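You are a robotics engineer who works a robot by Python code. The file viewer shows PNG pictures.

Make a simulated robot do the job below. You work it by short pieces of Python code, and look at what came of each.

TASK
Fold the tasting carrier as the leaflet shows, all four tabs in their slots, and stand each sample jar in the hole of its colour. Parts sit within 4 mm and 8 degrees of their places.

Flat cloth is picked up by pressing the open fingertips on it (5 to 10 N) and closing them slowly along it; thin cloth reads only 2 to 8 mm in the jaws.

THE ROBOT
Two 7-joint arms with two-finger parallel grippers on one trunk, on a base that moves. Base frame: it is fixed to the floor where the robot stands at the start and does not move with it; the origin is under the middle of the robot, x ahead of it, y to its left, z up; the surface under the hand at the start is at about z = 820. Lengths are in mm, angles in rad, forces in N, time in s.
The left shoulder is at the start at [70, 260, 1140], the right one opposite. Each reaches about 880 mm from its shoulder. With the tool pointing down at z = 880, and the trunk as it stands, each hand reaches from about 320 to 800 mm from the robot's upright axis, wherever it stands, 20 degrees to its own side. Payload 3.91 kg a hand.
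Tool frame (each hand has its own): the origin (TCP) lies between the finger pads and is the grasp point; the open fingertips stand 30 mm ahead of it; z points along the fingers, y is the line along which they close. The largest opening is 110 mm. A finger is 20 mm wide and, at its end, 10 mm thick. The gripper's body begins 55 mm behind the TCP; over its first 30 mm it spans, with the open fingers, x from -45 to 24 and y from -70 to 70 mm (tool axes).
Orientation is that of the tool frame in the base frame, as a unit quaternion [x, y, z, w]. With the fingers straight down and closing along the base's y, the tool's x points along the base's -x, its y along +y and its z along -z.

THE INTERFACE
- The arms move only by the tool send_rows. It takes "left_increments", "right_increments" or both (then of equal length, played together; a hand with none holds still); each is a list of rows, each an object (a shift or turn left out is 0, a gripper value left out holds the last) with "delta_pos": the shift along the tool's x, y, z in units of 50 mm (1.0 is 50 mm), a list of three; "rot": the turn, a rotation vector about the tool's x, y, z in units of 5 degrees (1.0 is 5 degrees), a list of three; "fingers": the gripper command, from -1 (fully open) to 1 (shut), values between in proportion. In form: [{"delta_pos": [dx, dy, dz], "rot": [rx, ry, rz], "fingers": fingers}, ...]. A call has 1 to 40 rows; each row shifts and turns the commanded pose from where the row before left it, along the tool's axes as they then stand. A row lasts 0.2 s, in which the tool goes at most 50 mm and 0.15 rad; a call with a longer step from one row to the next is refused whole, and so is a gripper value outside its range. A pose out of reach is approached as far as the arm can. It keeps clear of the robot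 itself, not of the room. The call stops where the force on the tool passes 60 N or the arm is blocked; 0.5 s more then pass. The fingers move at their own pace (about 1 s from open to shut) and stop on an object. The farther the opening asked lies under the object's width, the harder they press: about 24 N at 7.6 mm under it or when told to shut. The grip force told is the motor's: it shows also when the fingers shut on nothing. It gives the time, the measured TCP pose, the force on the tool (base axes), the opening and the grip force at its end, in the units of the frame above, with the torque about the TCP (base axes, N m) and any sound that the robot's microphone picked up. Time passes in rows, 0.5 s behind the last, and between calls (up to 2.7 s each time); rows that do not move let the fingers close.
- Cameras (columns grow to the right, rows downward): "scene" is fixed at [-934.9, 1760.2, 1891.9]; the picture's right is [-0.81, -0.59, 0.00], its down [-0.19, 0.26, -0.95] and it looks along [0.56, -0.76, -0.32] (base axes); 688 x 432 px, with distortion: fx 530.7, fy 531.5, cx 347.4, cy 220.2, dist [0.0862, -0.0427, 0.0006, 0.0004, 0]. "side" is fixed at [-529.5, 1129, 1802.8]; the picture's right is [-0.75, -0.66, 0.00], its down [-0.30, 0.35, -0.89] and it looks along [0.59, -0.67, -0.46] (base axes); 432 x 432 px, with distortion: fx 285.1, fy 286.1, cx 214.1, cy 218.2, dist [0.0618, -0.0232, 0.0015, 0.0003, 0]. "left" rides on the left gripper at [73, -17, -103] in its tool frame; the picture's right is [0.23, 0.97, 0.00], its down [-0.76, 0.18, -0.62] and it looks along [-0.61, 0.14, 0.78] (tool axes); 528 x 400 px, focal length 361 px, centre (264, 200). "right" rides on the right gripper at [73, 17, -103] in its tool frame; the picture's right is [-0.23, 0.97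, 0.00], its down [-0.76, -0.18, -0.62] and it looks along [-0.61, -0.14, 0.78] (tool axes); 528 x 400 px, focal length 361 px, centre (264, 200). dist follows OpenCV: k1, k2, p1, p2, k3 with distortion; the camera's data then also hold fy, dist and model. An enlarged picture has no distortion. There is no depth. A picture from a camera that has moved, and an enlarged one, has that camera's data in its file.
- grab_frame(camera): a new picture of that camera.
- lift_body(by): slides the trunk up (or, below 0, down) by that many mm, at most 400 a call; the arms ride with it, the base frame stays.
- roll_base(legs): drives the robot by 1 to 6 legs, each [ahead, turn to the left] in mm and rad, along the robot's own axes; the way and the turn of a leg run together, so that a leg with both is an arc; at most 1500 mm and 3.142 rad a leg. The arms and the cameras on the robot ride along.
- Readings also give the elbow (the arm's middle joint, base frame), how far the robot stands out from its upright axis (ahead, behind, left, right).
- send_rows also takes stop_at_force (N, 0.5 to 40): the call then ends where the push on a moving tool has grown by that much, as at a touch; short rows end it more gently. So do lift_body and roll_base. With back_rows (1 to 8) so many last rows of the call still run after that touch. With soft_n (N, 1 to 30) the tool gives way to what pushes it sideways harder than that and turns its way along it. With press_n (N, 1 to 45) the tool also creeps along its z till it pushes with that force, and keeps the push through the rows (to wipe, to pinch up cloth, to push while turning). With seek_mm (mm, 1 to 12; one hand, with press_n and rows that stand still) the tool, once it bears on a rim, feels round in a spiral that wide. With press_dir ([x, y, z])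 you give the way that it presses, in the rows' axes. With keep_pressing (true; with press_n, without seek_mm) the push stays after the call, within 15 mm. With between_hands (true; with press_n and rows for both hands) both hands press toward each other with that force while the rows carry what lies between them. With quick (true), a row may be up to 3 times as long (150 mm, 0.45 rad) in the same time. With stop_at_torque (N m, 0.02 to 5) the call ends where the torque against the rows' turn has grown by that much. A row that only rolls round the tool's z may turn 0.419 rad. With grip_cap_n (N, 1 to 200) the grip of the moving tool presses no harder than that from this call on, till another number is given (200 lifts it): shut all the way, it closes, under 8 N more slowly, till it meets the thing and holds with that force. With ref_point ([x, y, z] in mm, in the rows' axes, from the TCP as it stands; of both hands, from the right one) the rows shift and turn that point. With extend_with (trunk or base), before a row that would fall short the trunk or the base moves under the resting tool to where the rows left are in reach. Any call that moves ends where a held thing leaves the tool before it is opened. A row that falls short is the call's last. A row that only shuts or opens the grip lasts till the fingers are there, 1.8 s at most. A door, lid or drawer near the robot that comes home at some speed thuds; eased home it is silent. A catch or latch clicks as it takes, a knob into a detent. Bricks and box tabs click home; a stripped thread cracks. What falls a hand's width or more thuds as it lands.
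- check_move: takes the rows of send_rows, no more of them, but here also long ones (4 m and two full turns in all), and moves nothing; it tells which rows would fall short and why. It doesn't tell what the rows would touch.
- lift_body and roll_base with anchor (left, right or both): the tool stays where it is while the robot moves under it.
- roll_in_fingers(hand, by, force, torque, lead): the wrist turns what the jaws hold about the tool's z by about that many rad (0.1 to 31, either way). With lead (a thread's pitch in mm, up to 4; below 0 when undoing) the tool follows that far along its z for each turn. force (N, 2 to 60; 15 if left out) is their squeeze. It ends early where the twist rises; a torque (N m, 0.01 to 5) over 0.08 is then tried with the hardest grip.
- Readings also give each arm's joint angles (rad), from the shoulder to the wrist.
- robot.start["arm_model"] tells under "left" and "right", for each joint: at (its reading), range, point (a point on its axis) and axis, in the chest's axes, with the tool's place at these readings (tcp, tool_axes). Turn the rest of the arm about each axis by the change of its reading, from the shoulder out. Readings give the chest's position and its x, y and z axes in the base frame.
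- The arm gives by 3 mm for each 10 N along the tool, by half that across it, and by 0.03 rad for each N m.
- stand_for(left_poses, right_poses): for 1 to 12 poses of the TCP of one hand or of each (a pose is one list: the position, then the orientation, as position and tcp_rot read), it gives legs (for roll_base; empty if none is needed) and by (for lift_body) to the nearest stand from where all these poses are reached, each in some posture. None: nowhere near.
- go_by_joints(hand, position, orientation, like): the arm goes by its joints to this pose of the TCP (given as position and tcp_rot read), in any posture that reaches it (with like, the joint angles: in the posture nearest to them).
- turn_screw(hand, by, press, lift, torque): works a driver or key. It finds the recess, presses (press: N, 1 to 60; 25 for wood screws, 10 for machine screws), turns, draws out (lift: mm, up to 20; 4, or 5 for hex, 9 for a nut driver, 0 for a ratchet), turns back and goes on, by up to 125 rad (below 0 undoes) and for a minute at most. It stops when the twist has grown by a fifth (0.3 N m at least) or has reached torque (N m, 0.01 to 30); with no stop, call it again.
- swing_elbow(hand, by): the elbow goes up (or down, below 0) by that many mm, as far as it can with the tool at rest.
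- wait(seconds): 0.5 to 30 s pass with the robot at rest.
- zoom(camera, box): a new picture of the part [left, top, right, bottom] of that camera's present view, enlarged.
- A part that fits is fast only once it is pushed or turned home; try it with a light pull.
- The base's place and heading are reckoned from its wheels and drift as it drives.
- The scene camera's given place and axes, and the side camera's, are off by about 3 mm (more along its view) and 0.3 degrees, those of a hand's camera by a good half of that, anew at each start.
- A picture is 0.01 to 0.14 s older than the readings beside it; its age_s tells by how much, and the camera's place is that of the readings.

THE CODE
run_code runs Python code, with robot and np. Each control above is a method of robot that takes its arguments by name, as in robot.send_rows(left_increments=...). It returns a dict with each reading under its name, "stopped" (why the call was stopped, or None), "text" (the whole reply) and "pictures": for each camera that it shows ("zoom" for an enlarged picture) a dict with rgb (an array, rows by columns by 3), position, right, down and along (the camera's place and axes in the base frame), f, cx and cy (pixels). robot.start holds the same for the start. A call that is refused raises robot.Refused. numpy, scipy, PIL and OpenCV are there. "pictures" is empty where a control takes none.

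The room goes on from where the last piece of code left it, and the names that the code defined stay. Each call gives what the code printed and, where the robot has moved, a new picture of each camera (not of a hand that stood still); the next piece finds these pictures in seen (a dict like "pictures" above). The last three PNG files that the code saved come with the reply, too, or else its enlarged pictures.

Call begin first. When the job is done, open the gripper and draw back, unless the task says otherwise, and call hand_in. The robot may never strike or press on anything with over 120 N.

Request:
begin()

```text
The code runs in /workdir/runs/start0.
clock: 0.0
left_position: [355.0, 446.3, 1109.5]
left_tcp_rot: [0.001, 1.0, 0.0, 0.0]
left_wrist_force: [0.3, 0.1, 0.4]
left_moment: [0.02, 0.02, 0.02]
left_grip_width: 110.1
left_grasp_force: 0.0
left_joint angles: [-0.035, 2.281, 0.312, 2.208, -1.262, 0.691, 2.452]
left_elbow: [107.6, 540.8, 1391.5]
right_position: [459.1, 22.8, 1094.1]
right_tcp_rot: [0.0, 1.0, 0.001, 0.0]
right_wrist_force: [0.9, 0.1, -0.7]
right_moment: [-0.04, 0.01, 0.02]
right_grip_width: 109.8
right_grasp_force: 0.0
right_joint angles: [2.318, -0.051, -1.834, 1.651, -1.194, 0.709, -2.974]
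right_elbow: [351.9, -211.9, 1388.6]
trunk travel left (down, up): [-650.0, 290.0]
robot x, y, heading: [-1.5, 2.1, -0.001]
stands out: [506.0, 284.0, 625.0, 323.0]
chest position: [12.6, 0.9, 1143.0]
chest axes: [[0.9999, 0.0, -0.0107], [0.0, 1.0, -0.0002], [0.0107, 0.0002, 0.9999]]
at 0 s; pictures: scene, right, left, side
```

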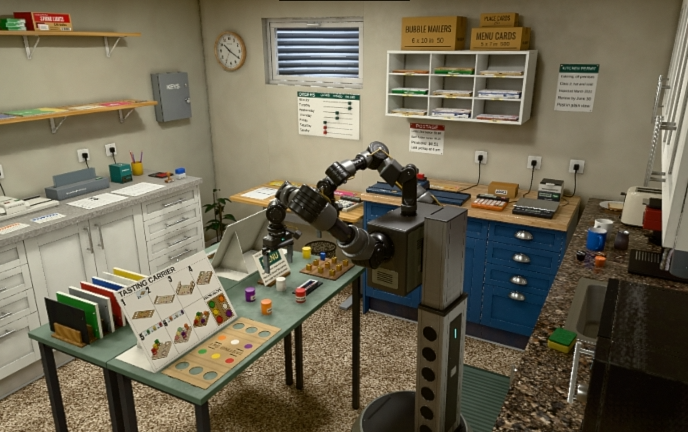

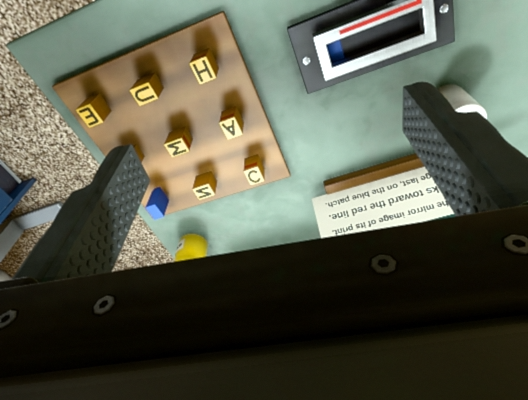

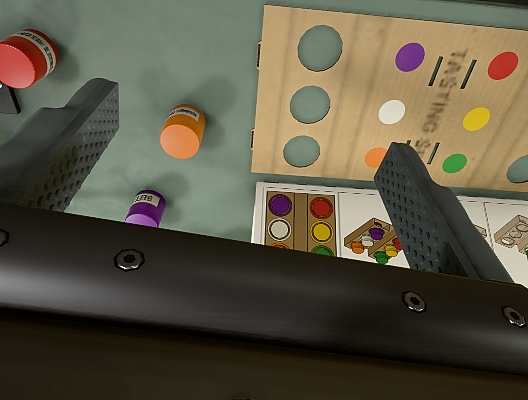

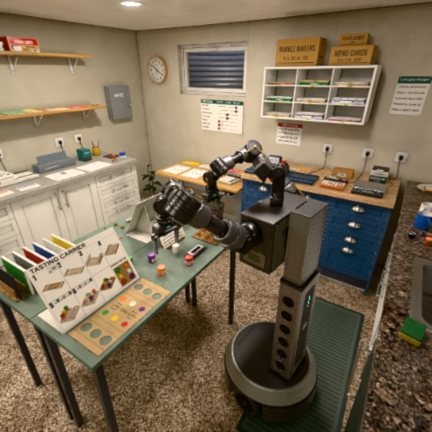

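```python
from PIL import Image
import cv2
def save(p,name):
    Image.fromarray(np.asarray(p['rgb']).astype(np.uint8)).save(name)
r=robot.zoom(camera='scene',box=[105,245,245,380]); save(r['pictures']['zoom'],'a.png')
print(r['pictures']['zoom']['rgb'].shape)
r=robot.zoom(camera='scene',box=[155,300,290,400]); save(r['pictures']['zoom'],'b.png')
r=robot.zoom(camera='scene',box=[220,220,370,330]); save(r['pictures']['zoom'],'c.png')
print(robot.start.keys())
print(robot.start['arm_model'])
```

```text
(433, 688, 3)
dict_keys(['stopped', 'text', 'clock', 'left_position', 'left_tcp_rot', 'left_wrist_force', 'left_moment', 'left_grip_width', 'left_grasp_force', 'left_joint angles', 'left_elbow', 'right_position', 'right_tcp_rot', 'right_wrist_force', 'right_moment', 'right_grip_width', 'right_grasp_force', 'right_joint angles', 'right_elbow', 'trunk travel left (down, up)', 'robot x, y, heading', 'stands out', 'chest position', 'chest axes', 'pictures', 'arm_model'])
{'left': {'at': [-0.03438, 2.28167, 0.31241, 2.20784, -1.26205, 0.69045, 2.45149], 'range': [[-1.15192, 2.96706], [-0.40143, 2.56563], [-2.56563, 2.56563], [0.03491, 2.51327], [-1.46608, 1.46608], [-2.00713, 2.00713], [-3.00197, 3.00197]], 'point': [[57.9, 187.5, -1.2], [57.9, 259.9, -1.2], [59.6, 345.9, 72.9], [93.4, 540.4, 252.2], [287.8, 413.5, 221.5], [327.1, 445.0, 162.6], [328.3, 445.0, 107.6]], 'axis': [[0.0, -1.0, -0.0002], [0.9997, 0.0, -0.0237], [-0.0155, -0.7576, -0.6525], [0.2902, 0.6211, -0.728], [-0.5816, -0.4897, -0.6496], [-0.6358, 0.7717, -0.0125], [-0.0207, -0.0009, 0.9998]], 'slides': [False, False, False, False, False, False, False], 'tcp': [331.1, 445.2, -27.4], 'tool_axes': [[-0.9998, 0.0009, -0.0207], [0.0009, 1.0, 0.0009], [0.0207, 0.0009, -0.9998]]}, 'right': {'at': [2.3178, -0.05044,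 -1.83486, 1.65073, -1.1945, 0.70773, -2.97404], 'range': [[-1.15192, 2.96706], [-0.40143, 2.56563], [-2.56563, 2.56563], [0.03491, 2.51327], [-1.46608, 1.46608], [-2.00713, 2.00713], [-3.00197, 3.00197]], 'point': [[57.9, -188.0, -1.3], [57.9, -260.4, -1.3], [140.2, -254.7, 76.6], [336.9, -211.5, 251.5], [379.6, 14.5, 207.9], [430.5, 23.0, 150.1], [431.7, 23.0, 95.1]], 'axis': [[0.0, -1.0, -0.0002], [0.6873, 0.0002, -0.7264], [0.7255, 0.0502, 0.6864], [-0.673, 0.2606, 0.6922], [0.7347, 0.1269, 0.6664], [-0.1675, 0.9859, -0.0032], [0.0219, 0.0005, -0.9998]], 'slides': [False, False, False, False, False, False, False], 'tcp': [434.7, 23.1, -39.8], 'tool_axes': [[-0.9998, -0.0007, -0.0219], [-0.0007, 1.0, 0.0005], [0.0219, 0.0005, -0.9998]]}}
at 0 s; pictures: a.png, b.png, c.png
```

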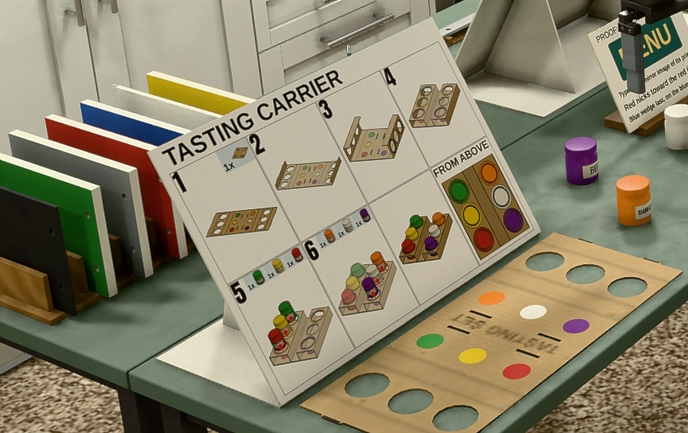

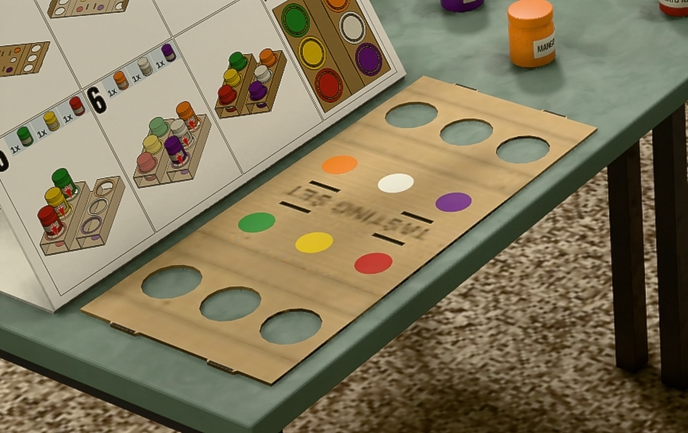

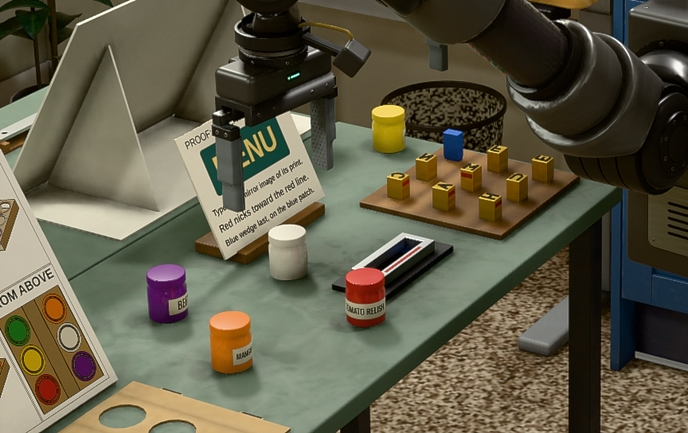

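```python
r=robot.zoom(camera='scene',box=[110,275,170,325]); save(r['pictures']['zoom'],'a.png')
r=robot.zoom(camera='scene',box=[155,255,225,305]); save(r['pictures']['zoom'],'b.png')
r=robot.zoom(camera='scene',box=[130,300,210,370]); save(r['pictures']['zoom'],'c.png')
```

```text
at 0 s; pictures: a.png, b.png, c.png
```

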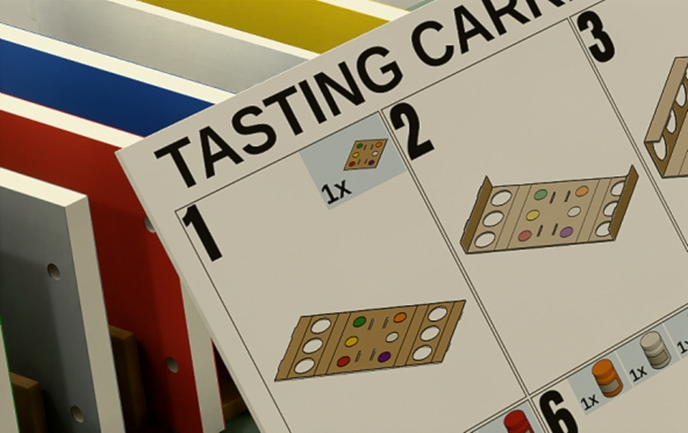

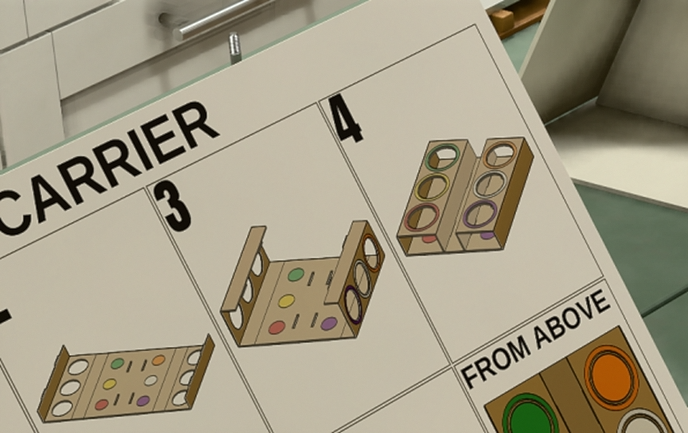

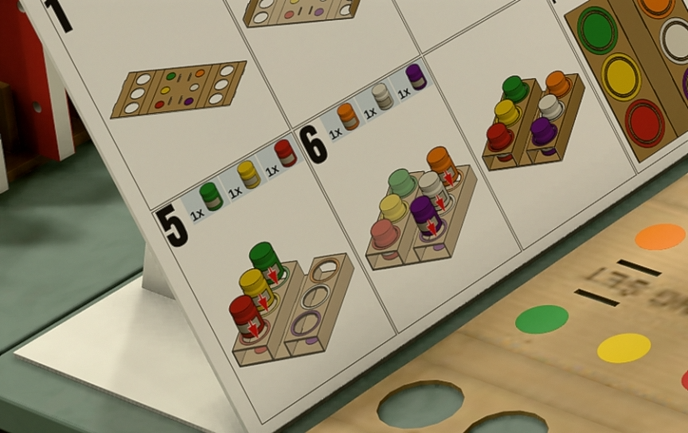

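```python
r=robot.zoom(camera='side',box=[20,220,150,350]); save(r['pictures']['zoom'],'a.png')
r=robot.zoom(camera='side',box=[110,180,250,320]); save(r['pictures']['zoom'],'b.png')
r=robot.zoom(camera='scene',box=[10,180,400,432]); save(r['pictures']['zoom'],'c.png')
```

```text
at 0 s; pictures: a.png, b.png, c.png
```

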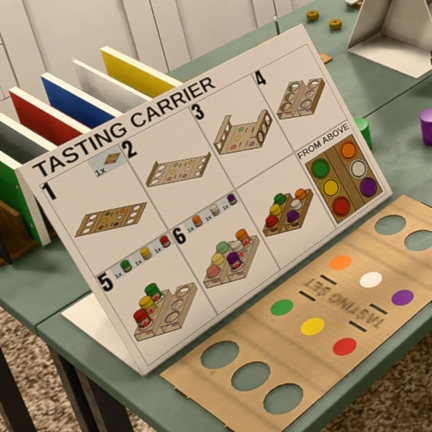

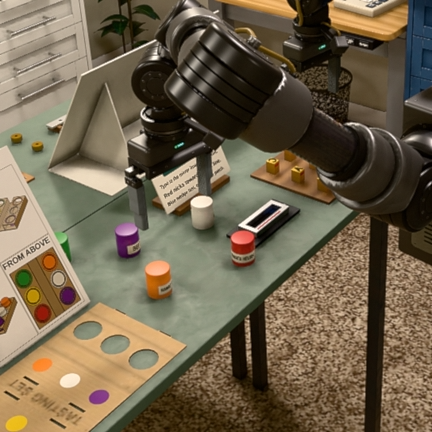

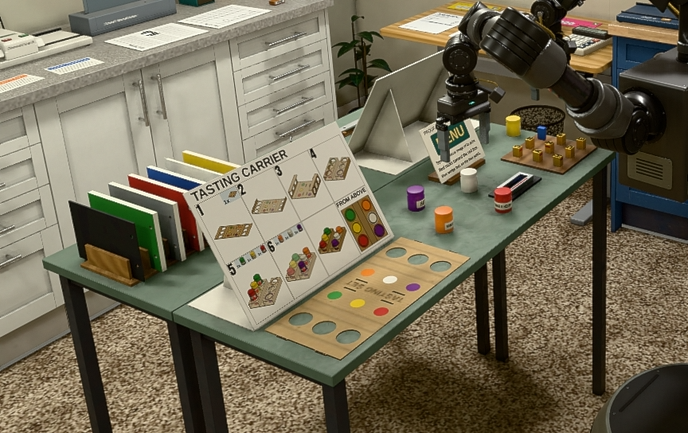

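```python
from scipy.spatial.transform import Rotation as Rot
np.set_printoptions(precision=2,suppress=True,linewidth=160)
def camK(p):
    fx=p['f']; fy=p.get('fy',fx)
    return fx,fy,p['cx'],p['cy'],(np.array(p['dist'],float) if p.get('dist') is not None else np.zeros(5))
def proj(p,P):
    P=np.asarray(P,float); d=P-np.array(p['position'])
    x=d@np.array(p['right']); y=d@np.array(p['down']); z=d@np.array(p['along'])
    x=x/z;y=y/z
    fx,fy,cx,cy,k=camK(p)
    r2=x*x+y*y; s=1+k[0]*r2+k[1]*r2*r2+k[4]*r2**3
    xd=x*s+2*k[2]*x*y+k[3]*(r2+2*x*x); yd=y*s+k[2]*(r2+2*y*y)+2*k[3]*x*y
    return np.stack([fx*xd+cx,fy*yd+cy],-1)
def ray(p,u,v):
    fx,fy,cx,cy,k=camK(p)
    xy=cv2.undistortPoints(np.array([[[u,v]]],float),np.array([[fx,0,cx],[0,fy,cy],[0,0,1.]]),k)[0,0]
    d=xy[0]*np.array(p['right'])+xy[1]*np.array(p['down'])+np.array(p['along'])
    return np.array(p['position'],float),d/np.linalg.norm(d)
def hit(p,u,v,z=820):
    o,d=ray(p,u,v); return o+d*(z-o[2])/d[2]
def tri(rays):
    A=np.zeros((3,3));b=np.zeros(3)
    for o,d in rays:
        M=np.eye(3)-np.outer(d,d);A+=M;b+=M@o
    X=np.linalg.solve(A,b)
    return X,[np.linalg.norm(np.cross(X-o,d)) for o,d in rays]
def ortho(p,x0,x1,y0,y1,z=820,s=2,grid=50,name=None):
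    # up = +x, left = +y
    H=int((x1-x0)*s);W=int((y1-y0)*s)
    xs=x1-(np.arange(H))/s; ys=y1-(np.arange(W))/s
    X,Y=np.meshgrid(xs,ys,indexing='ij')
    P=np.stack([X,Y,np.full_like(X,z)],-1)
    uv=proj(p,P).astype(np.float32)
    im=cv2.remap(np.ascontiguousarray(p['rgb']).astype(np.uint8),uv[...,0],uv[...,1],cv2.INTER_CUBIC)
    if grid:
        ov=im.copy()
        for x in np.arange(np.ceil(x0/grid)*grid,x1,grid):
            r=int(round((x1-x)*s)); cv2.line(ov,(0,r),(W,r),(0,255,255),1); cv2.putText(im,str(int(x)),(2,r-2),0,0.4,(255,255,0),1);cv2.putText(ov,str(int(x)),(2,r-2),0,0.4,(255,255,0),1)
        for y in np.arange(np.ceil(y0/grid)*grid,y1,grid):
            c=int(round((y1-y)*s)); cv2.line(ov,(c,0),(c,H),(0,255,255),1); cv2.putText(im,str(int(y)),(c+2,12),0,0.4,(255,255,0),1);cv2.putText(ov,str(int(y)),(c+2,12),0,0.4,(255,255,0),1)
        im=cv2.addWeighted(im,0.65,ov,0.35,0)
    if name: Image.fromarray(im).save(name)
    return im
S0=robot.start['pictures']
print({k:v for k,v in S0['scene'].items() if k!='rgb'})
print({k:v for k,v in S0['left'].items() if k!='rgb'})
ortho(S0['left'],250,650,250,900,s=1.7,name='a.png')
z=robot.zoom(camera='scene',box=[105,280,300,410])['pictures']['zoom']
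ortho(z,250,650,350,1000,s=1.7,name='b.png')
z=robot.zoom(camera='scene',box=[10,180,400,432])['pictures']['zoom']
ortho(z,200,1200,-300,1100,s=0.8,grid=100,name='c.png');
```

```text
{'position': array([-934.9, 1760.2, 1891.9]), 'right': array([-0.81, -0.59,  0.  ]), 'down': array([-0.19,  0.26, -0.95]), 'along': array([ 0.56, -0.76, -0.32]), 'f': 530.7, 'cx': 347.4, 'cy': 220.2, 'fy': 531.5, 'dist': array([ 0.09, -0.04,  0.  ,  0.  ,  0.  ]), 'model': 'radial', 'age_s': 0.092}
{'position': array([ 282.8,  429.7, 1211.3]), 'right': array([-0.23,  0.97,  0.  ]), 'down': array([0.76, 0.18, 0.62]), 'along': array([ 0.61,  0.14, -0.78]), 'f': 360.9, 'cx': 264.0, 'cy': 200.0, 'age_s': 0.048}
at 0 s; pictures: a.png, b.png, c.png
```

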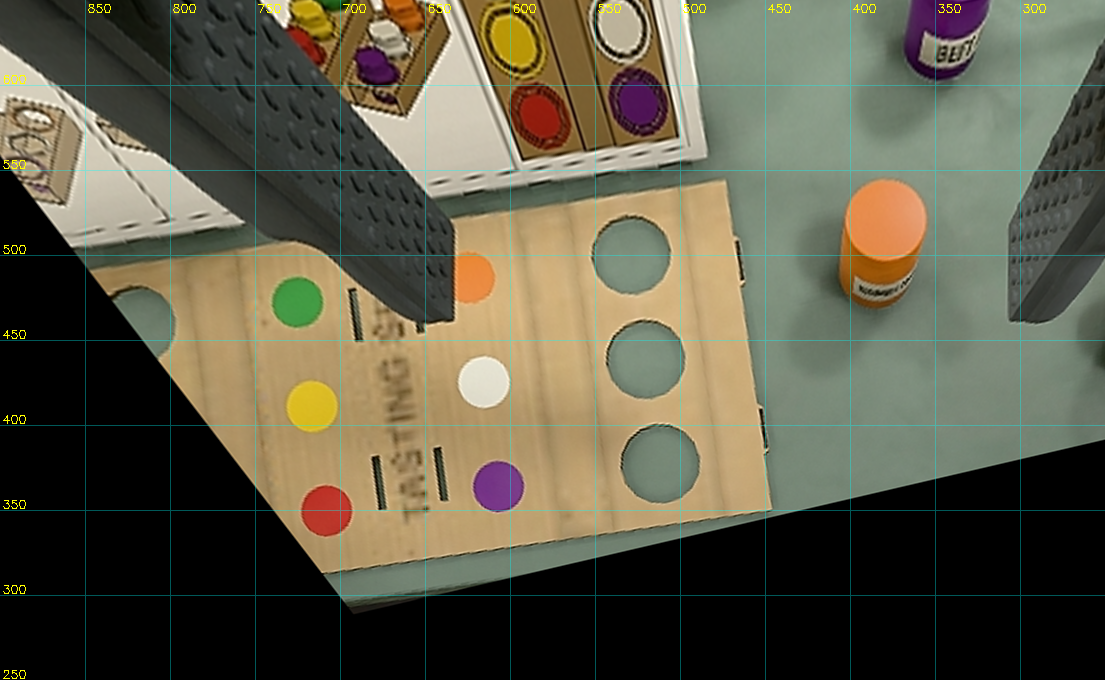

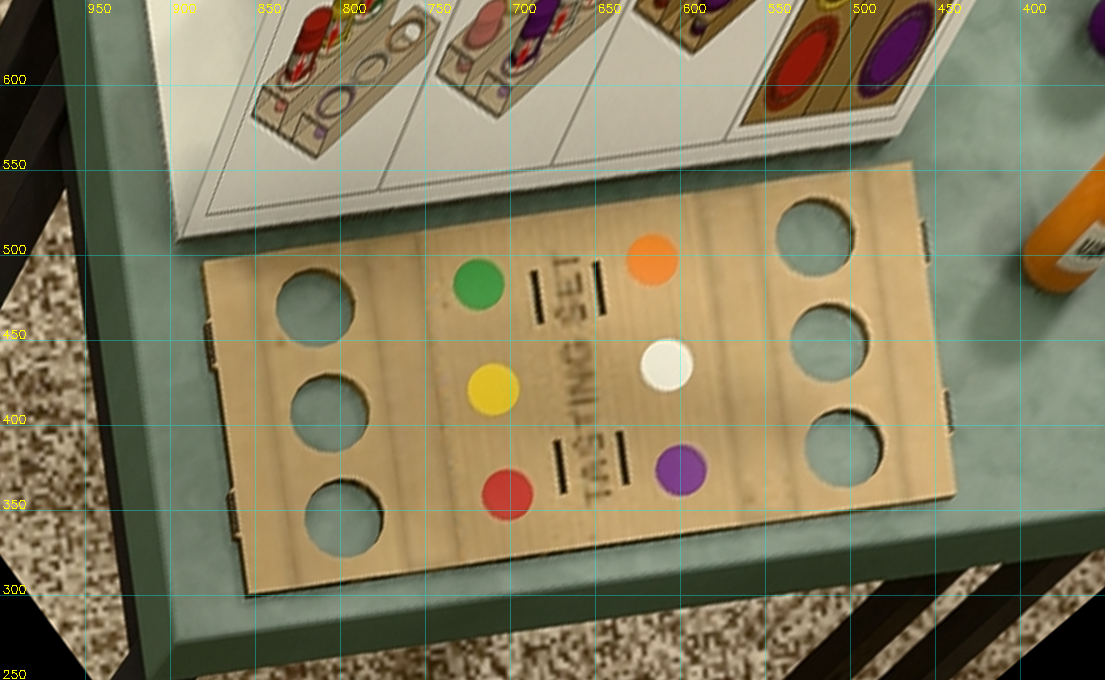

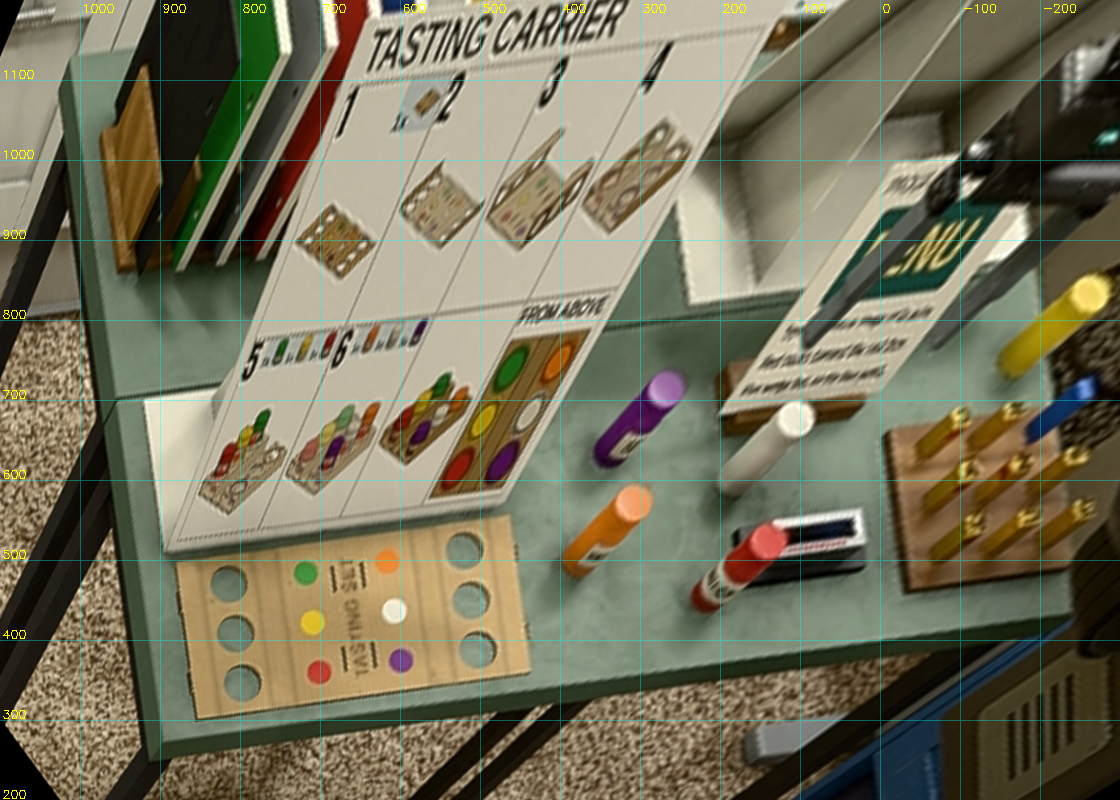

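```python
z=robot.zoom(camera='side',box=[100,150,432,432])['pictures']['zoom']
ortho(S0['side'],-900,700,-700,1200,z=0,s=0.5,grid=100,name='a.png')
ortho(S0['scene'],-1100,300,-1200,1200,z=900,s=0.45,grid=100,name='b.png')
z=robot.zoom(camera='side',box=[200,250,432,432])['pictures']['zoom']; save(z,'c.png')
```

```text
at 0 s; pictures: a.png, b.png, c.png
```

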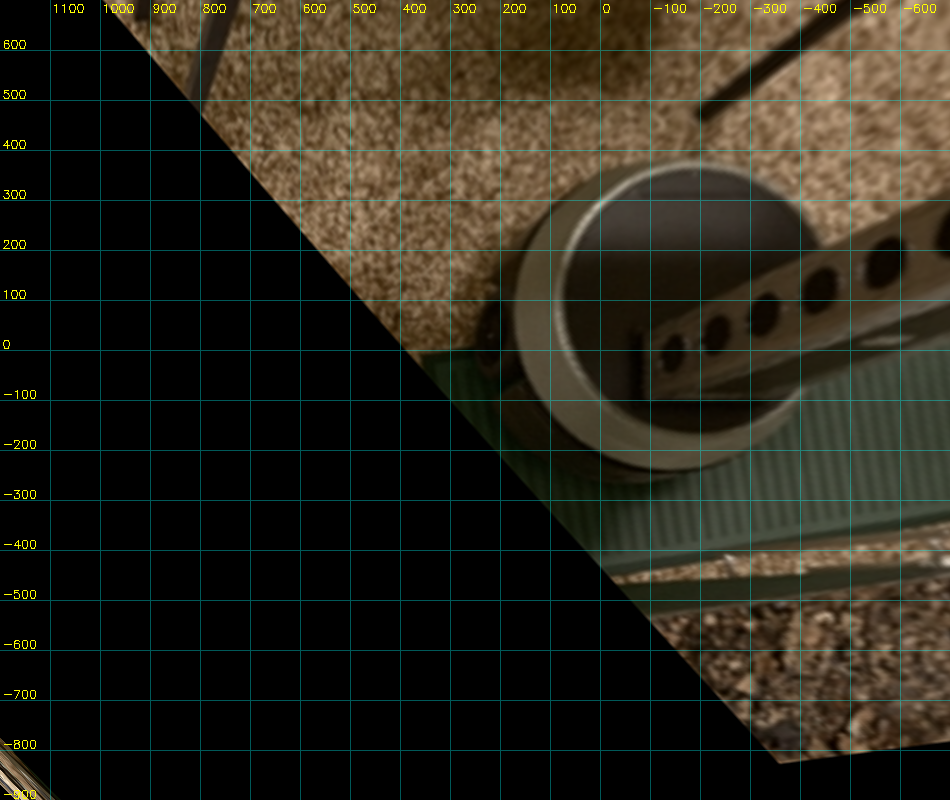

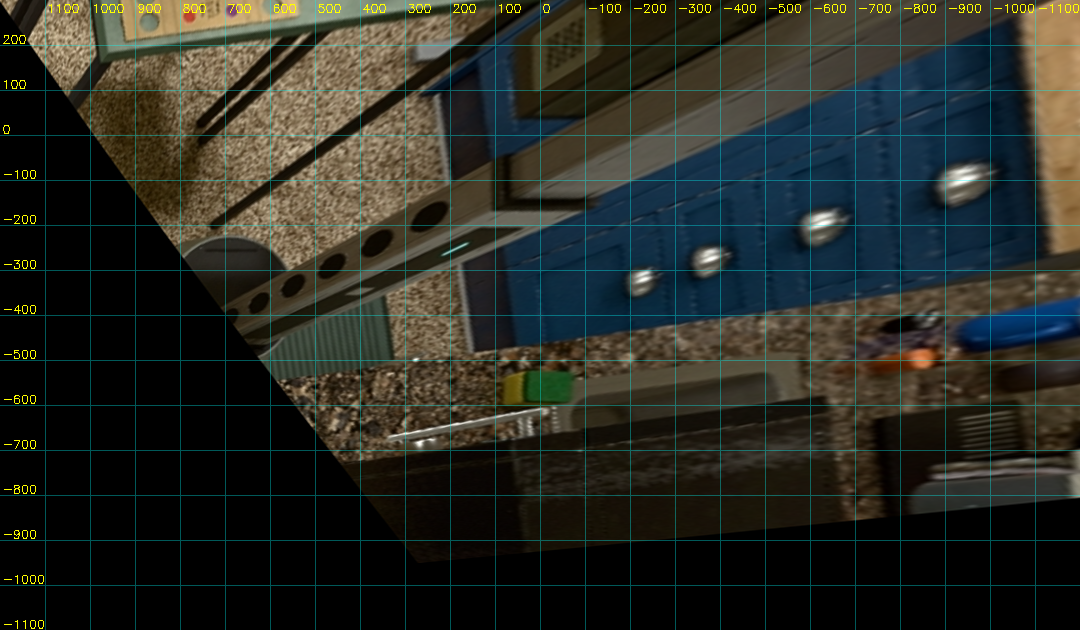

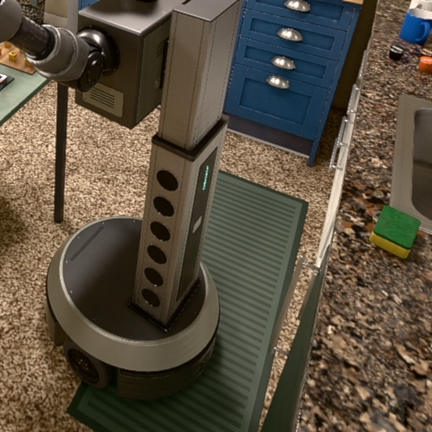

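```python
ST=dict(robot.start)
def upd(r,show=False):
    for k,v in r.items():
        if k not in('pictures',): ST[k]=v
    if r.get('stopped'): print('STOPPED:',r['stopped'])
    if show: print(r['text'])
    return r
def pose(h): return np.array(ST[h+'_position'],float),Rot.from_quat(ST[h+'_tcp_rot']).as_matrix()
def interp(A,B,step=40,astep=0.13,n=None):
    (p0,R0),(p1,R1)=A,B
    rv=Rot.from_matrix(R0.T@R1).as_rotvec()
    if n is None: n=max(1,int(np.ceil(max(np.linalg.norm(p1-p0)/step,np.linalg.norm(rv)/astep))))
    return [(p0+(p1-p0)*t,R0@Rot.from_rotvec(rv*t).as_matrix()) for t in np.arange(1,n+1)/n]
def mkrows(A,path,fingers=None):
    rows=[];p,R=A
    for q,Q in path:
        row={'delta_pos':(R.T@(q-p)/50).tolist(),'rot':(Rot.from_matrix(R.T@Q).as_rotvec()/np.radians(5)).tolist()}
        if fingers is not None: row['fingers']=fingers
        rows.append(row);p,R=q,Q
    return rows
def status(h):
    p,R=pose(h)
    print(h,'p',p,'z',R[:,2],'y',R[:,1],'F',np.array(ST[h+'_wrist_force']),'M',np.array(ST[h+'_moment']),'w',ST[h+'_grip_width'],'gf',ST[h+'_grasp_force'],'q',np.array(ST[h+'_joint angles']))
def send(h,rows,**kw):
    r=None
    for i in range(0,len(rows),40):
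        r=upd(robot.send_rows(**{h+'_increments':rows[i:i+40]},**kw))
        if r.get('stopped'): break
    return r
def goto(h,p=None,R=None,step=40,astep=0.13,fingers=None,**kw):
    A=pose(h); B=(A[0] if p is None else np.array(p,float), A[1] if R is None else R)
    return send(h,mkrows(A,interp(A,B,step,astep),fingers),**kw)
def fing(w): return float(np.clip(1-2*w/110,-1,1))
def Rz(deg): return Rot.from_euler('z',deg,degrees=True).as_matrix()
def Rx(deg): return Rot.from_euler('x',deg,degrees=True).as_matrix()
def Ry(deg): return Rot.from_euler('y',deg,degrees=True).as_matrix()
DOWN=np.array([[-1,0,0],[0,1,0],[0,0,-1.]])
AM=robot.start['arm_model']
def fk(h,q,full=False):
    m=AM[h];R=np.eye(3);t=np.zeros(3);pts=[];axs=[]
    for i in range(7):
        a=np.array(m['axis'][i]);a=a/np.linalg.norm(a);c=np.array(m['point'][i])
        pts.append(R@c+t);axs.append(R@a)
        Ri=Rot.from_rotvec(a*(q[i]-m['at'][i])).as_matrix()
        t=R@(c-Ri@c)+t;R=R@Ri
    p=R@np.array(m['tcp'])+t;Q=R@np.array(m['tool_axes']).T
    return (p,Q,np.array(pts),np.array(axs)) if full else (p,Q)
for h in('left','right'):
    p,Q,pts,axs=fk(h,ST[h+'_joint angles'],True)
    C=np.array(ST['chest axes']).T;c=np.array(ST['chest position'])
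    print(C@p+c,ST[h+'_position']);print(C@Q)
    print(fk(h,np.zeros(7),True))
for u,v in[(578,343),(570,400),(596,362),(607,283),(655,165),(662,75)]:
    print(hit(S0['scene'],u,v,1400),hit(S0['scene'],u,v,1500))
```

```text
[ 343.18  446.06 1111.57] [355.0, 446.3, 1109.5]
[[-1.    0.    0.01]
 [ 0.    1.   -0.  ]
 [-0.01 -0.   -1.  ]]
(array([  67.25,  260.25, -879.21]), array([[-1.  ,  0.  ,  0.01],
       [-0.  ,  1.  ,  0.  ],
       [-0.01,  0.  , -1.  ]]), array([[  57.9 ,  187.5 ,   -1.2 ],
       [  57.9 ,  259.9 ,   -1.2 ],
       [  59.06,  259.95, -114.73],
       [  92.9 ,  259.95, -379.26],
       [  64.4 ,  260.07, -611.69],
       [  65.21,  260.04, -689.18],
       [  65.79,  260.13, -744.19]]), array([[ 0.  , -1.  , -0.  ],
       [ 1.  , -0.  ,  0.01],
       [-0.01, -0.  ,  1.  ],
       [ 0.  , -1.  , -0.  ],
       [ 1.  ,  0.  ,  0.01],
       [ 0.  , -1.  , -0.  ],
       [-0.01, -0.  ,  1.  ]]))
[ 446.23   24.41 1098.63] [459.1, 22.8, 1094.1]
[[-1.   -0.    0.01]
 [-0.    1.    0.  ]
 [-0.01  0.   -1.  ]]
(array([  67.39, -260.23, -879.12]), array([[-1.  ,  0.  ,  0.01],
       [ 0.  ,  1.  ,  0.  ],
       [-0.01,  0.  , -1.  ]]), array([[  57.9 , -188.  ,   -1.3 ],
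       [  57.91, -260.4 ,   -1.32],
       [  59.15, -260.38, -114.78],
       [  93.01, -260.31, -379.36],
       [  64.47, -260.27, -611.71],
       [  65.33, -260.3 , -689.19],
       [  65.92, -260.27, -744.2 ]]), array([[ 0.  , -1.  , -0.  ],
       [-1.  ,  0.  , -0.01],
       [ 0.01,  0.  , -1.  ],
       [ 0.  , -1.  , -0.  ],
       [-1.  ,  0.  , -0.01],
       [ 0.  , -1.  , -0.  ],
       [ 0.01,  0.  , -1.  ]]))
[-775.16  885.18 1400.  ] [-807.63 1063.07 1500.  ]
[-805.41 1049.27 1400.  ] [-831.74 1193.8  1500.  ]
[-812.13  926.38 1400.  ] [-837.09 1095.89 1500.  ]
[-761.1   603.99 1400.  ] [-796.43  839.04 1500.  ]
[-663.03 -678.33 1400.  ] [-718.3  -182.59 1500.  ]
[   89.37 -6349.14  1400.  ] [ -118.86 -4700.56  1500.  ]
at 0 s; pictures: none, as the robot has not moved
```

```python
def rodr(a,t):
    K=np.array([[0,-a[2],a[1]],[a[2],0,-a[0]],[-a[1],a[0],0]]);return np.eye(3)+np.sin(t)*K+(1-np.cos(t))*K@K
_M={h:(np.array(AM[h]['axis'])/np.linalg.norm(AM[h]['axis'],axis=1)[:,None],np.array(AM[h]['point']),np.array(AM[h]['at']),np.array(AM[h]['tcp']),Rot.from_matrix(np.array(AM[h]['tool_axes']).T).as_matrix()) for h in AM}
def fk(h,q,full=False):
    ax,pt,at,tcp,TA=_M[h];R=np.eye(3);t=np.zeros(3);pts=[];axs=[]
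    for i in range(7):
        a=ax[i];c=pt[i];pts.append(R@c+t);axs.append(R@a)
        Ri=rodr(a,q[i]-at[i]);t=R@(c-Ri@c)+t;R=R@Ri
    p=R@tcp+t;Q=R@TA
    return (p,Q,np.array(pts),np.array(axs)) if full else (p,Q)
LIM=np.array(AM['left']['range'])
def ik(h,p,R,q0,it=60,center=0.0):
    q=np.array(q0,float)
    for k in range(it):
        P,Q,pts,axs=fk(h,q,True)
        e=np.r_[(p-P)/300,Rot.from_matrix(R@Q.T).as_rotvec()]
        J=np.vstack([np.cross(axs,P-pts).T/300,axs.T])
        if np.linalg.norm(e)<1e-4 and (center==0 or k>25): break
        Ji=J.T@np.linalg.inv(J@J.T+1e-3*np.eye(6))
        dq=Ji@e
        if center and k<it-10:
            g=-( 1/np.maximum(LIM[:,1]-q,0.05)**2-1/np.maximum(q-LIM[:,0],0.05)**2); g=g/max(1,np.linalg.norm(g))
            dq=dq+center*(np.eye(7)-Ji@J)@g
        n=np.abs(dq).max()
        if n>0.4:dq*=0.4/n
        q=np.clip(q+dq,LIM[:,0],LIM[:,1])
    return q,np.linalg.norm(e)
def margin(q): return np.min(np.minimum(q-LIM[:,0],LIM[:,1]-q))
def Rlev(phi):
    # tool z along +x; tool x (camera side) at angle phi: 0=left,90=up,180=right,270=down
    x=np.array([0,np.cos(np.radians(phi)),np.sin(np.radians(phi))]);z=np.array([1.,0,0]);return np.c_[x,np.cross(z,x),z]
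rng=np.random.default_rng(0)
def best(h,p,R,n=8,ignore7=False):
    out=[]
    for i in range(n):
        q,e=ik(h,np.array(p,float),R,rng.uniform(LIM[:,0],LIM[:,1])*0.7+LIM.mean(1)*0.3,center=0.1)
        if e<3e-3: out.append((margin(q),q))
    out.sort(key=lambda t:-t[0]);return out
import time;t=time.time()
for x in(375,475):
  for z in(-300,-450,-550):
    for y in(200,0,-200):
        o=best('left',[x,y,z],Rlev(90),n=6)
        print(x,z,y,(round(o[0][0],2),o[0][1],fk('left',o[0][1],True)[2][3]) if o else None)
print(time.time()-t)
```

```text
375 -300 200 (np.float64(0.06), array([-0.6 , -0.16, -0.11,  2.34, -0.  , -0.19,  2.94]), array([-124.94,  194.47, -327.45]))
375 -300 0 None
375 -300 -200 None
375 -450 200 (np.float64(0.14), array([-0.13,  0.45, -1.17,  1.75,  1.21,  0.04, -2.86]), array([  27.39,  398.39, -353.4 ]))
375 -450 0 (np.float64(0.03), array([-0.  , -0.03, -1.39,  1.38,  1.39,  0.03, -2.98]), array([  66.3 ,  219.59, -378.64]))
375 -450 -200 None
375 -550 200 (np.float64(0.37), array([-0.19,  0.25, -0.93,  1.28,  1.04,  0.33, -2.63]), array([  10.39,  329.35, -371.43]))
375 -550 0 (np.float64(0.16), array([-0.08, -0.24, -1.01,  0.79,  1.18,  0.45, -2.67]), array([  49.42,  145.53, -363.14]))
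375 -550 -200 None
475 -300 200 (np.float64(0.07), array([-0.3 , -0.26,  0.03,  2.17, -0.1 , -0.32,  2.93]), array([ -17.64,  162.32, -360.26]))
475 -300 0 (np.float64(0.23), array([-0.04, -0.17, -0.91,  1.85,  0.92, -0.14,  2.75]), array([  64.16,  170.51, -370.15]))
475 -300 -200 None
475 -450 200 (np.float64(0.25), array([ 0.07,  0.41, -1.14,  1.59,  1.11, -0.09, -2.75]), array([ 101.31,  385.94, -356.7 ]))
475 -450 0 (np.float64(0.16), array([ 0.18, -0.06, -1.32,  1.2 ,  1.28, -0.09, -2.85]), array([ 137.53,  207.4 , -368.7 ]))
475 -450 -200 None
475 -550 200 (np.float64(0.47), array([ 0.03,  0.21, -0.95,  1.09,  0.98,  0.24, -2.53]), array([  91.95,  314.18, -375.43]))
475 -550 0 (np.float64(0.07), array([ 0.1 , -0.33, -0.71,  0.62,  0.93,  0.57, -2.76]), array([ 118.58,  118.89, -348.46]))
475 -550 -200 None
5.746472358703613
at 0 s; pictures: none, as the robot has not moved
```

```python
A=pose('left');B=(np.array([230,520,1130.]),Ry(30)@DOWN)
rows=mkrows(A,interp(A,B))
c=robot.check_move(left_increments=rows);print(c['text'])
```

```text
every row is in reach
at 0 s; pictures: scene, side
```

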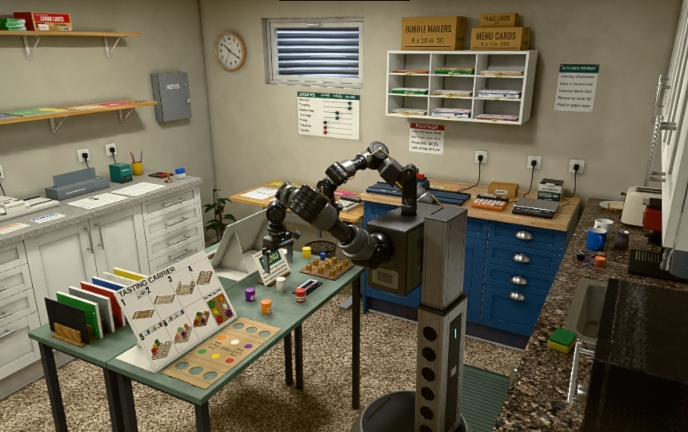

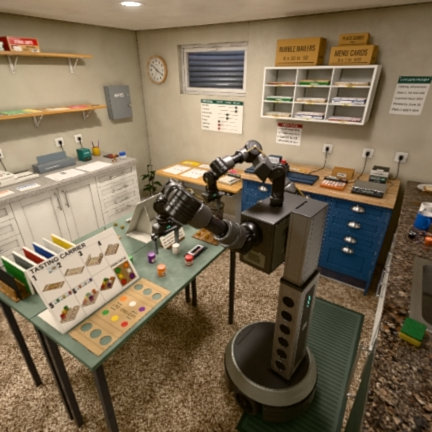

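```python
r=send('left',rows);print(r['text'])
p=r['pictures']['left']
ortho(p,-700,500,-200,1400,z=0,s=0.5,grid=100,name='a.png');
```

```text
clock: 2.3
left_position: [228.0, 519.1, 1127.0]
left_tcp_rot: [0.001, 0.966, 0.001, -0.259]
left_wrist_force: [0.6, -0.1, 0.2]
left_moment: [-0.01, -0.03, 0.05]
left_grip_width: 110.1
left_grasp_force: 0.0
left_joint angles: [-0.033, 2.541, -0.185, 2.119, -1.447, 0.949, 1.84]
left_elbow: [111.3, 480.3, 1445.0]
right_position: [458.8, 24.0, 1094.5]
right_tcp_rot: [-0.001, 1.0, 0.001, 0.0]
right_wrist_force: [-0.1, -0.7, 0.7]
right_moment: [0.02, -0.01, 0.01]
right_grip_width: 109.8
right_grasp_force: 0.1
right_joint angles: [2.316, -0.049, -1.836, 1.651, -1.196, 0.707, -2.976]
right_elbow: [354.6, -213.2, 1388.2]
left joints allow a turn about the tool's z of: [4.712, -1.047]
trunk travel left (down, up): [-650.0, 290.0]
robot x, y, heading: [-1.5, 2.1, -0.001]
stands out: [506.0, 284.0, 589.0, 323.0]
chest position: [12.5, 0.9, 1143.2]
chest axes: [[0.9999, 0.0, -0.0105], [0.0, 1.0, -0.0002], [0.0105, 0.0002, 0.9999]]
Traceback (most recent call last):
  File "code9", line 3, in <module>
    p=r['pictures']['left']
      ~~~~~~~~~~~~~^^^^^^^^
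KeyError: 'left'
at 2 s; pictures: scene, left, side
```

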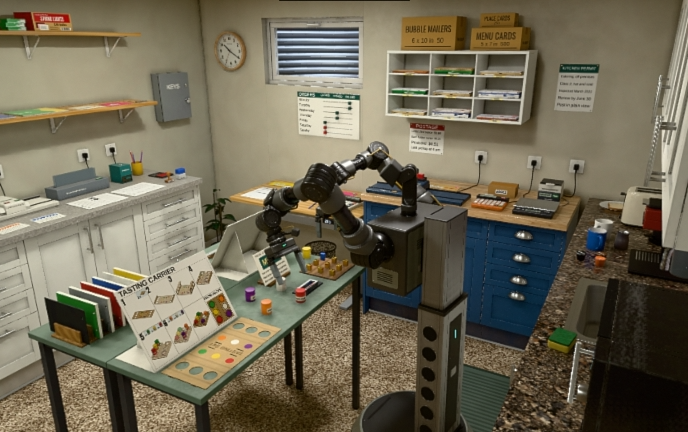

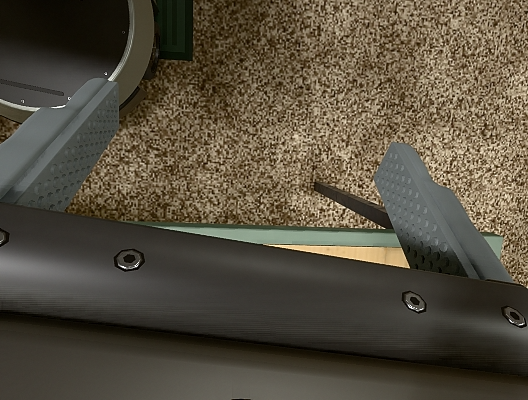

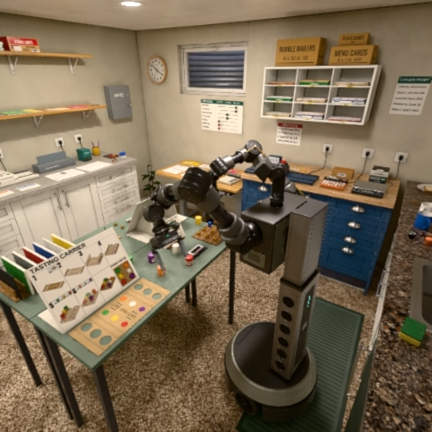

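```python
goto('left',[380,300,1110],DOWN);status('left')
upd(robot.lift_body(by=160));status('left')
r=upd(robot.roll_base(legs=[[0,np.radians(-75.65)],[-604,0],[0,np.radians(83.35)]]),True)
```

```text
left p [ 380.3  300.9 1114. ] z [-0. -0. -1.] y [-0.  1. -0.] F [-0.8  0.4 -0.3] M [ 0.    0.01 -0.01] w 110.1 gf 0.1 q [-0.37  2.43  0.85  2.3  -1.13  0.73  3.  ]
left p [ 381.1  300.6 1273.5] z [-0.01 -0.   -1.  ] y [-0.  1. -0.] F [-0.1  0.  -0.8] M [-0.01  0.03  0.01] w 110.1 gf 0.1 q [-0.37  2.43  0.85  2.31 -1.13  0.73  3.  ]
clock: 17.8
left_position: [190.4, 936.0, 1273.2]
left_tcp_rot: [-0.074, 0.997, -0.001, 0.001]
left_wrist_force: [0.2, 0.1, 0.4]
left_moment: [-0.03, 0.01, 0.03]
left_grip_width: 110.1
left_grasp_force: 0.1
left_joint angles: [-0.394, 2.452, 0.838, 2.265, -1.133, 0.721, 2.985]
left_elbow: [-8.2, 1093.4, 1571.7]
right_position: [305.7, 674.6, 1254.5]
right_tcp_rot: [-0.071, 0.997, 0.0, 0.0]
right_wrist_force: [0.8, 0.0, 0.0]
right_moment: [0.01, -0.01, -0.01]
right_grip_width: 109.8
right_grasp_force: 0.0
right_joint angles: [2.307, -0.059, -1.861, 1.611, -1.196, 0.719, -3.012]
right_elbow: [236.2, 430.4, 1545.3]
trunk travel left (down, up): [-810.0, 130.0]
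robot x, y, heading: [-142.2, 584.3, 0.142]
stands out: [504.0, 284.0, 563.0, 323.0]
chest position: [-141.9, 586.7, 1299.4]
chest axes: [[0.9899, 0.1419, -0.0005], [-0.1419, 0.9899, 0.0002], [0.0005, -0.0001, 1.0]]
at 18 s; pictures: scene, right, left, side
```

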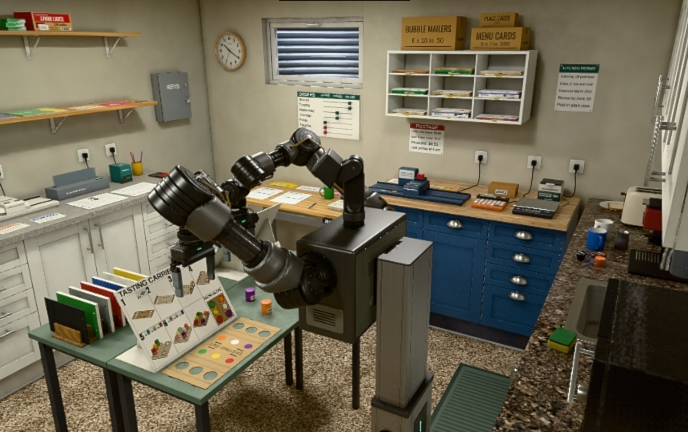

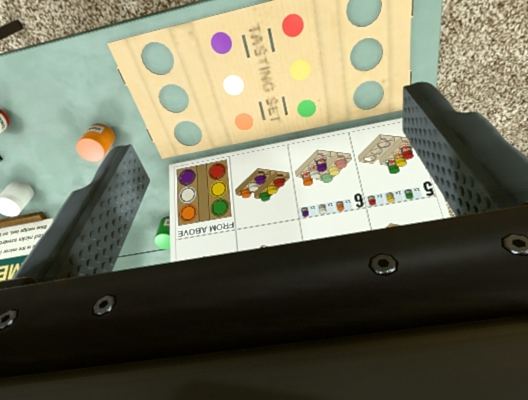

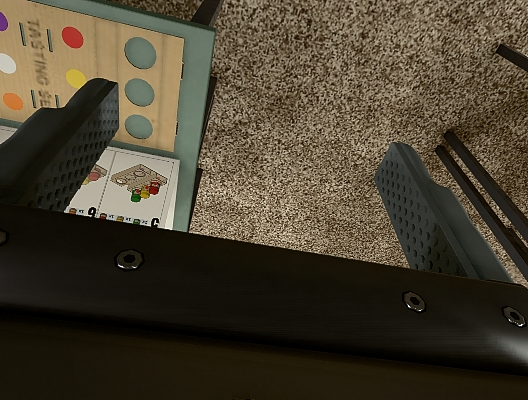

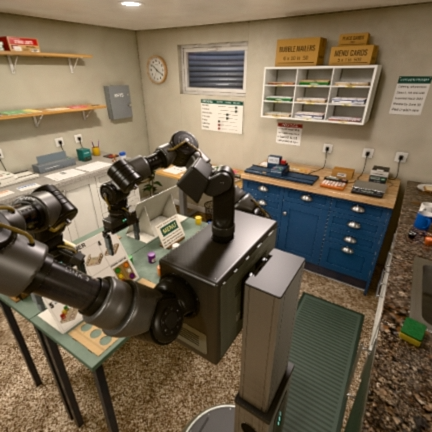

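```python
ortho(seen['right'],250,600,380,950,s=1.8,name='a.png')
def tochest(p,R):
    C=np.array(ST['chest axes']).T;C=Rot.from_matrix(C).as_matrix();c=np.array(ST['chest position']);return C.T@(np.array(p)-c),C.T@R
H=Rz(7.8)
for nm,h,p,R in [('hold cam-robot','right',[540,-50,-450],DOWN),('hold cam-right','right',[540,-50,-450],Rz(90)@DOWN),('hold cam-left','right',[540,-50,-450],Rz(-90)@DOWN),('hold cam-far','right',[540,-50,-450],Rz(180)@DOWN),('look','right',[450,0,-300],DOWN),
   ('lev','left',[425,196,-479],Rlev(0)),('lev','left',[425,100,-420],Rlev(0)),('lev','left',[425,18,-460],Rlev(90))]:
    o=best(h,p,R,n=12);print(nm)
    last=None
    for m,q in o:
        if last is None or np.abs(q-last).max()>0.3: print('  ',round(m,2),q,fk(h,q,True)[2][3])
        last=q
```

```text
hold cam-robot
   0.28 [ 1.34  0.01 -1.88  1.09 -1.19 -0.06  2.68] [ 424.88 -233.41  -94.84]
   0.17 [ 0.49 -0.2  -0.4   1.3   0.11 -1.84  0.33] [ 259.98 -174.71 -311.11]
   0.17 [ 0.5  -0.19 -0.44  1.3   0.23 -1.84  0.25] [ 261.94 -176.47 -310.3 ]
   0.17 [ 0.48 -0.23 -0.27  1.3  -0.24 -1.84  0.58] [ 258.2  -167.61 -310.21]
   0.16 [ 0.53 -0.17 -0.55  1.26  0.54 -1.85  0.03] [ 269.83 -178.83 -305.58]
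hold cam-right
   0.38 [ 1.4  -0.02 -2.04  1.13 -1.08  0.04  1.2 ] [ 428.76 -226.5   -75.2 ]
   0.17 [ 0.5  -0.19 -0.44  1.3   0.22 -1.84 -1.31] [ 261.78 -176.3  -310.36]
hold cam-left
   0.38 [ 1.4  -0.02 -2.05  1.13 -1.08  0.05 -1.94] [ 428.89 -226.08  -74.34]
   0.15 [ 0.49 -0.25 -0.17  1.27 -0.5  -1.85  2.33] [ 261.05 -161.4  -306.4 ]
hold cam-far
   0.38 [ 1.4  -0.02 -2.04  1.13 -1.08  0.05 -0.37] [ 428.84 -226.19  -74.67]
   0.17 [ 0.48 -0.22 -0.31  1.3  -0.15 -1.84 -2.63] [ 258.15 -169.7  -310.87]
   0.1 [ 0.56 -0.3   0.02  1.15 -1.04 -1.88 -1.98] [ 278.73 -149.73 -289.65]
look
lev
   0.65 [-0.23  0.25 -0.71  1.61  0.76  0.19 -1.34] [  -1.39  333.87 -368.85]
   0.48 [-0.35  0.08 -0.37  1.64  0.39  0.27 -1.52] [ -39.02  277.96 -367.85]
   0.19 [-0.39 -0.21  0.08  1.65 -0.16  0.29 -1.78] [ -50.37  184.63 -357.24]
lev
   0.5 [-0.21  0.09 -0.83  1.75  0.83  0.08 -1.61] [   4.16  273.07 -376.82]
   0.18 [-0.41 -0.22 -0.31  1.79  0.2   0.18 -1.85] [ -59.2   168.86 -350.7 ]
lev
   0.12 [-0.32 -0.28 -0.48  1.48  0.4   0.38  2.88] [ -24.32  140.96 -352.26]
   0.11 [ 0.08 -0.   -1.33  1.31  1.31 -0.02 -2.89] [  97.89  228.73 -377.47]
   0.1 [-0.33 -0.3  -0.44  1.49  0.35  0.38  2.85] [ -27.48  134.18 -349.13]
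at 18 s; pictures: a.png
```

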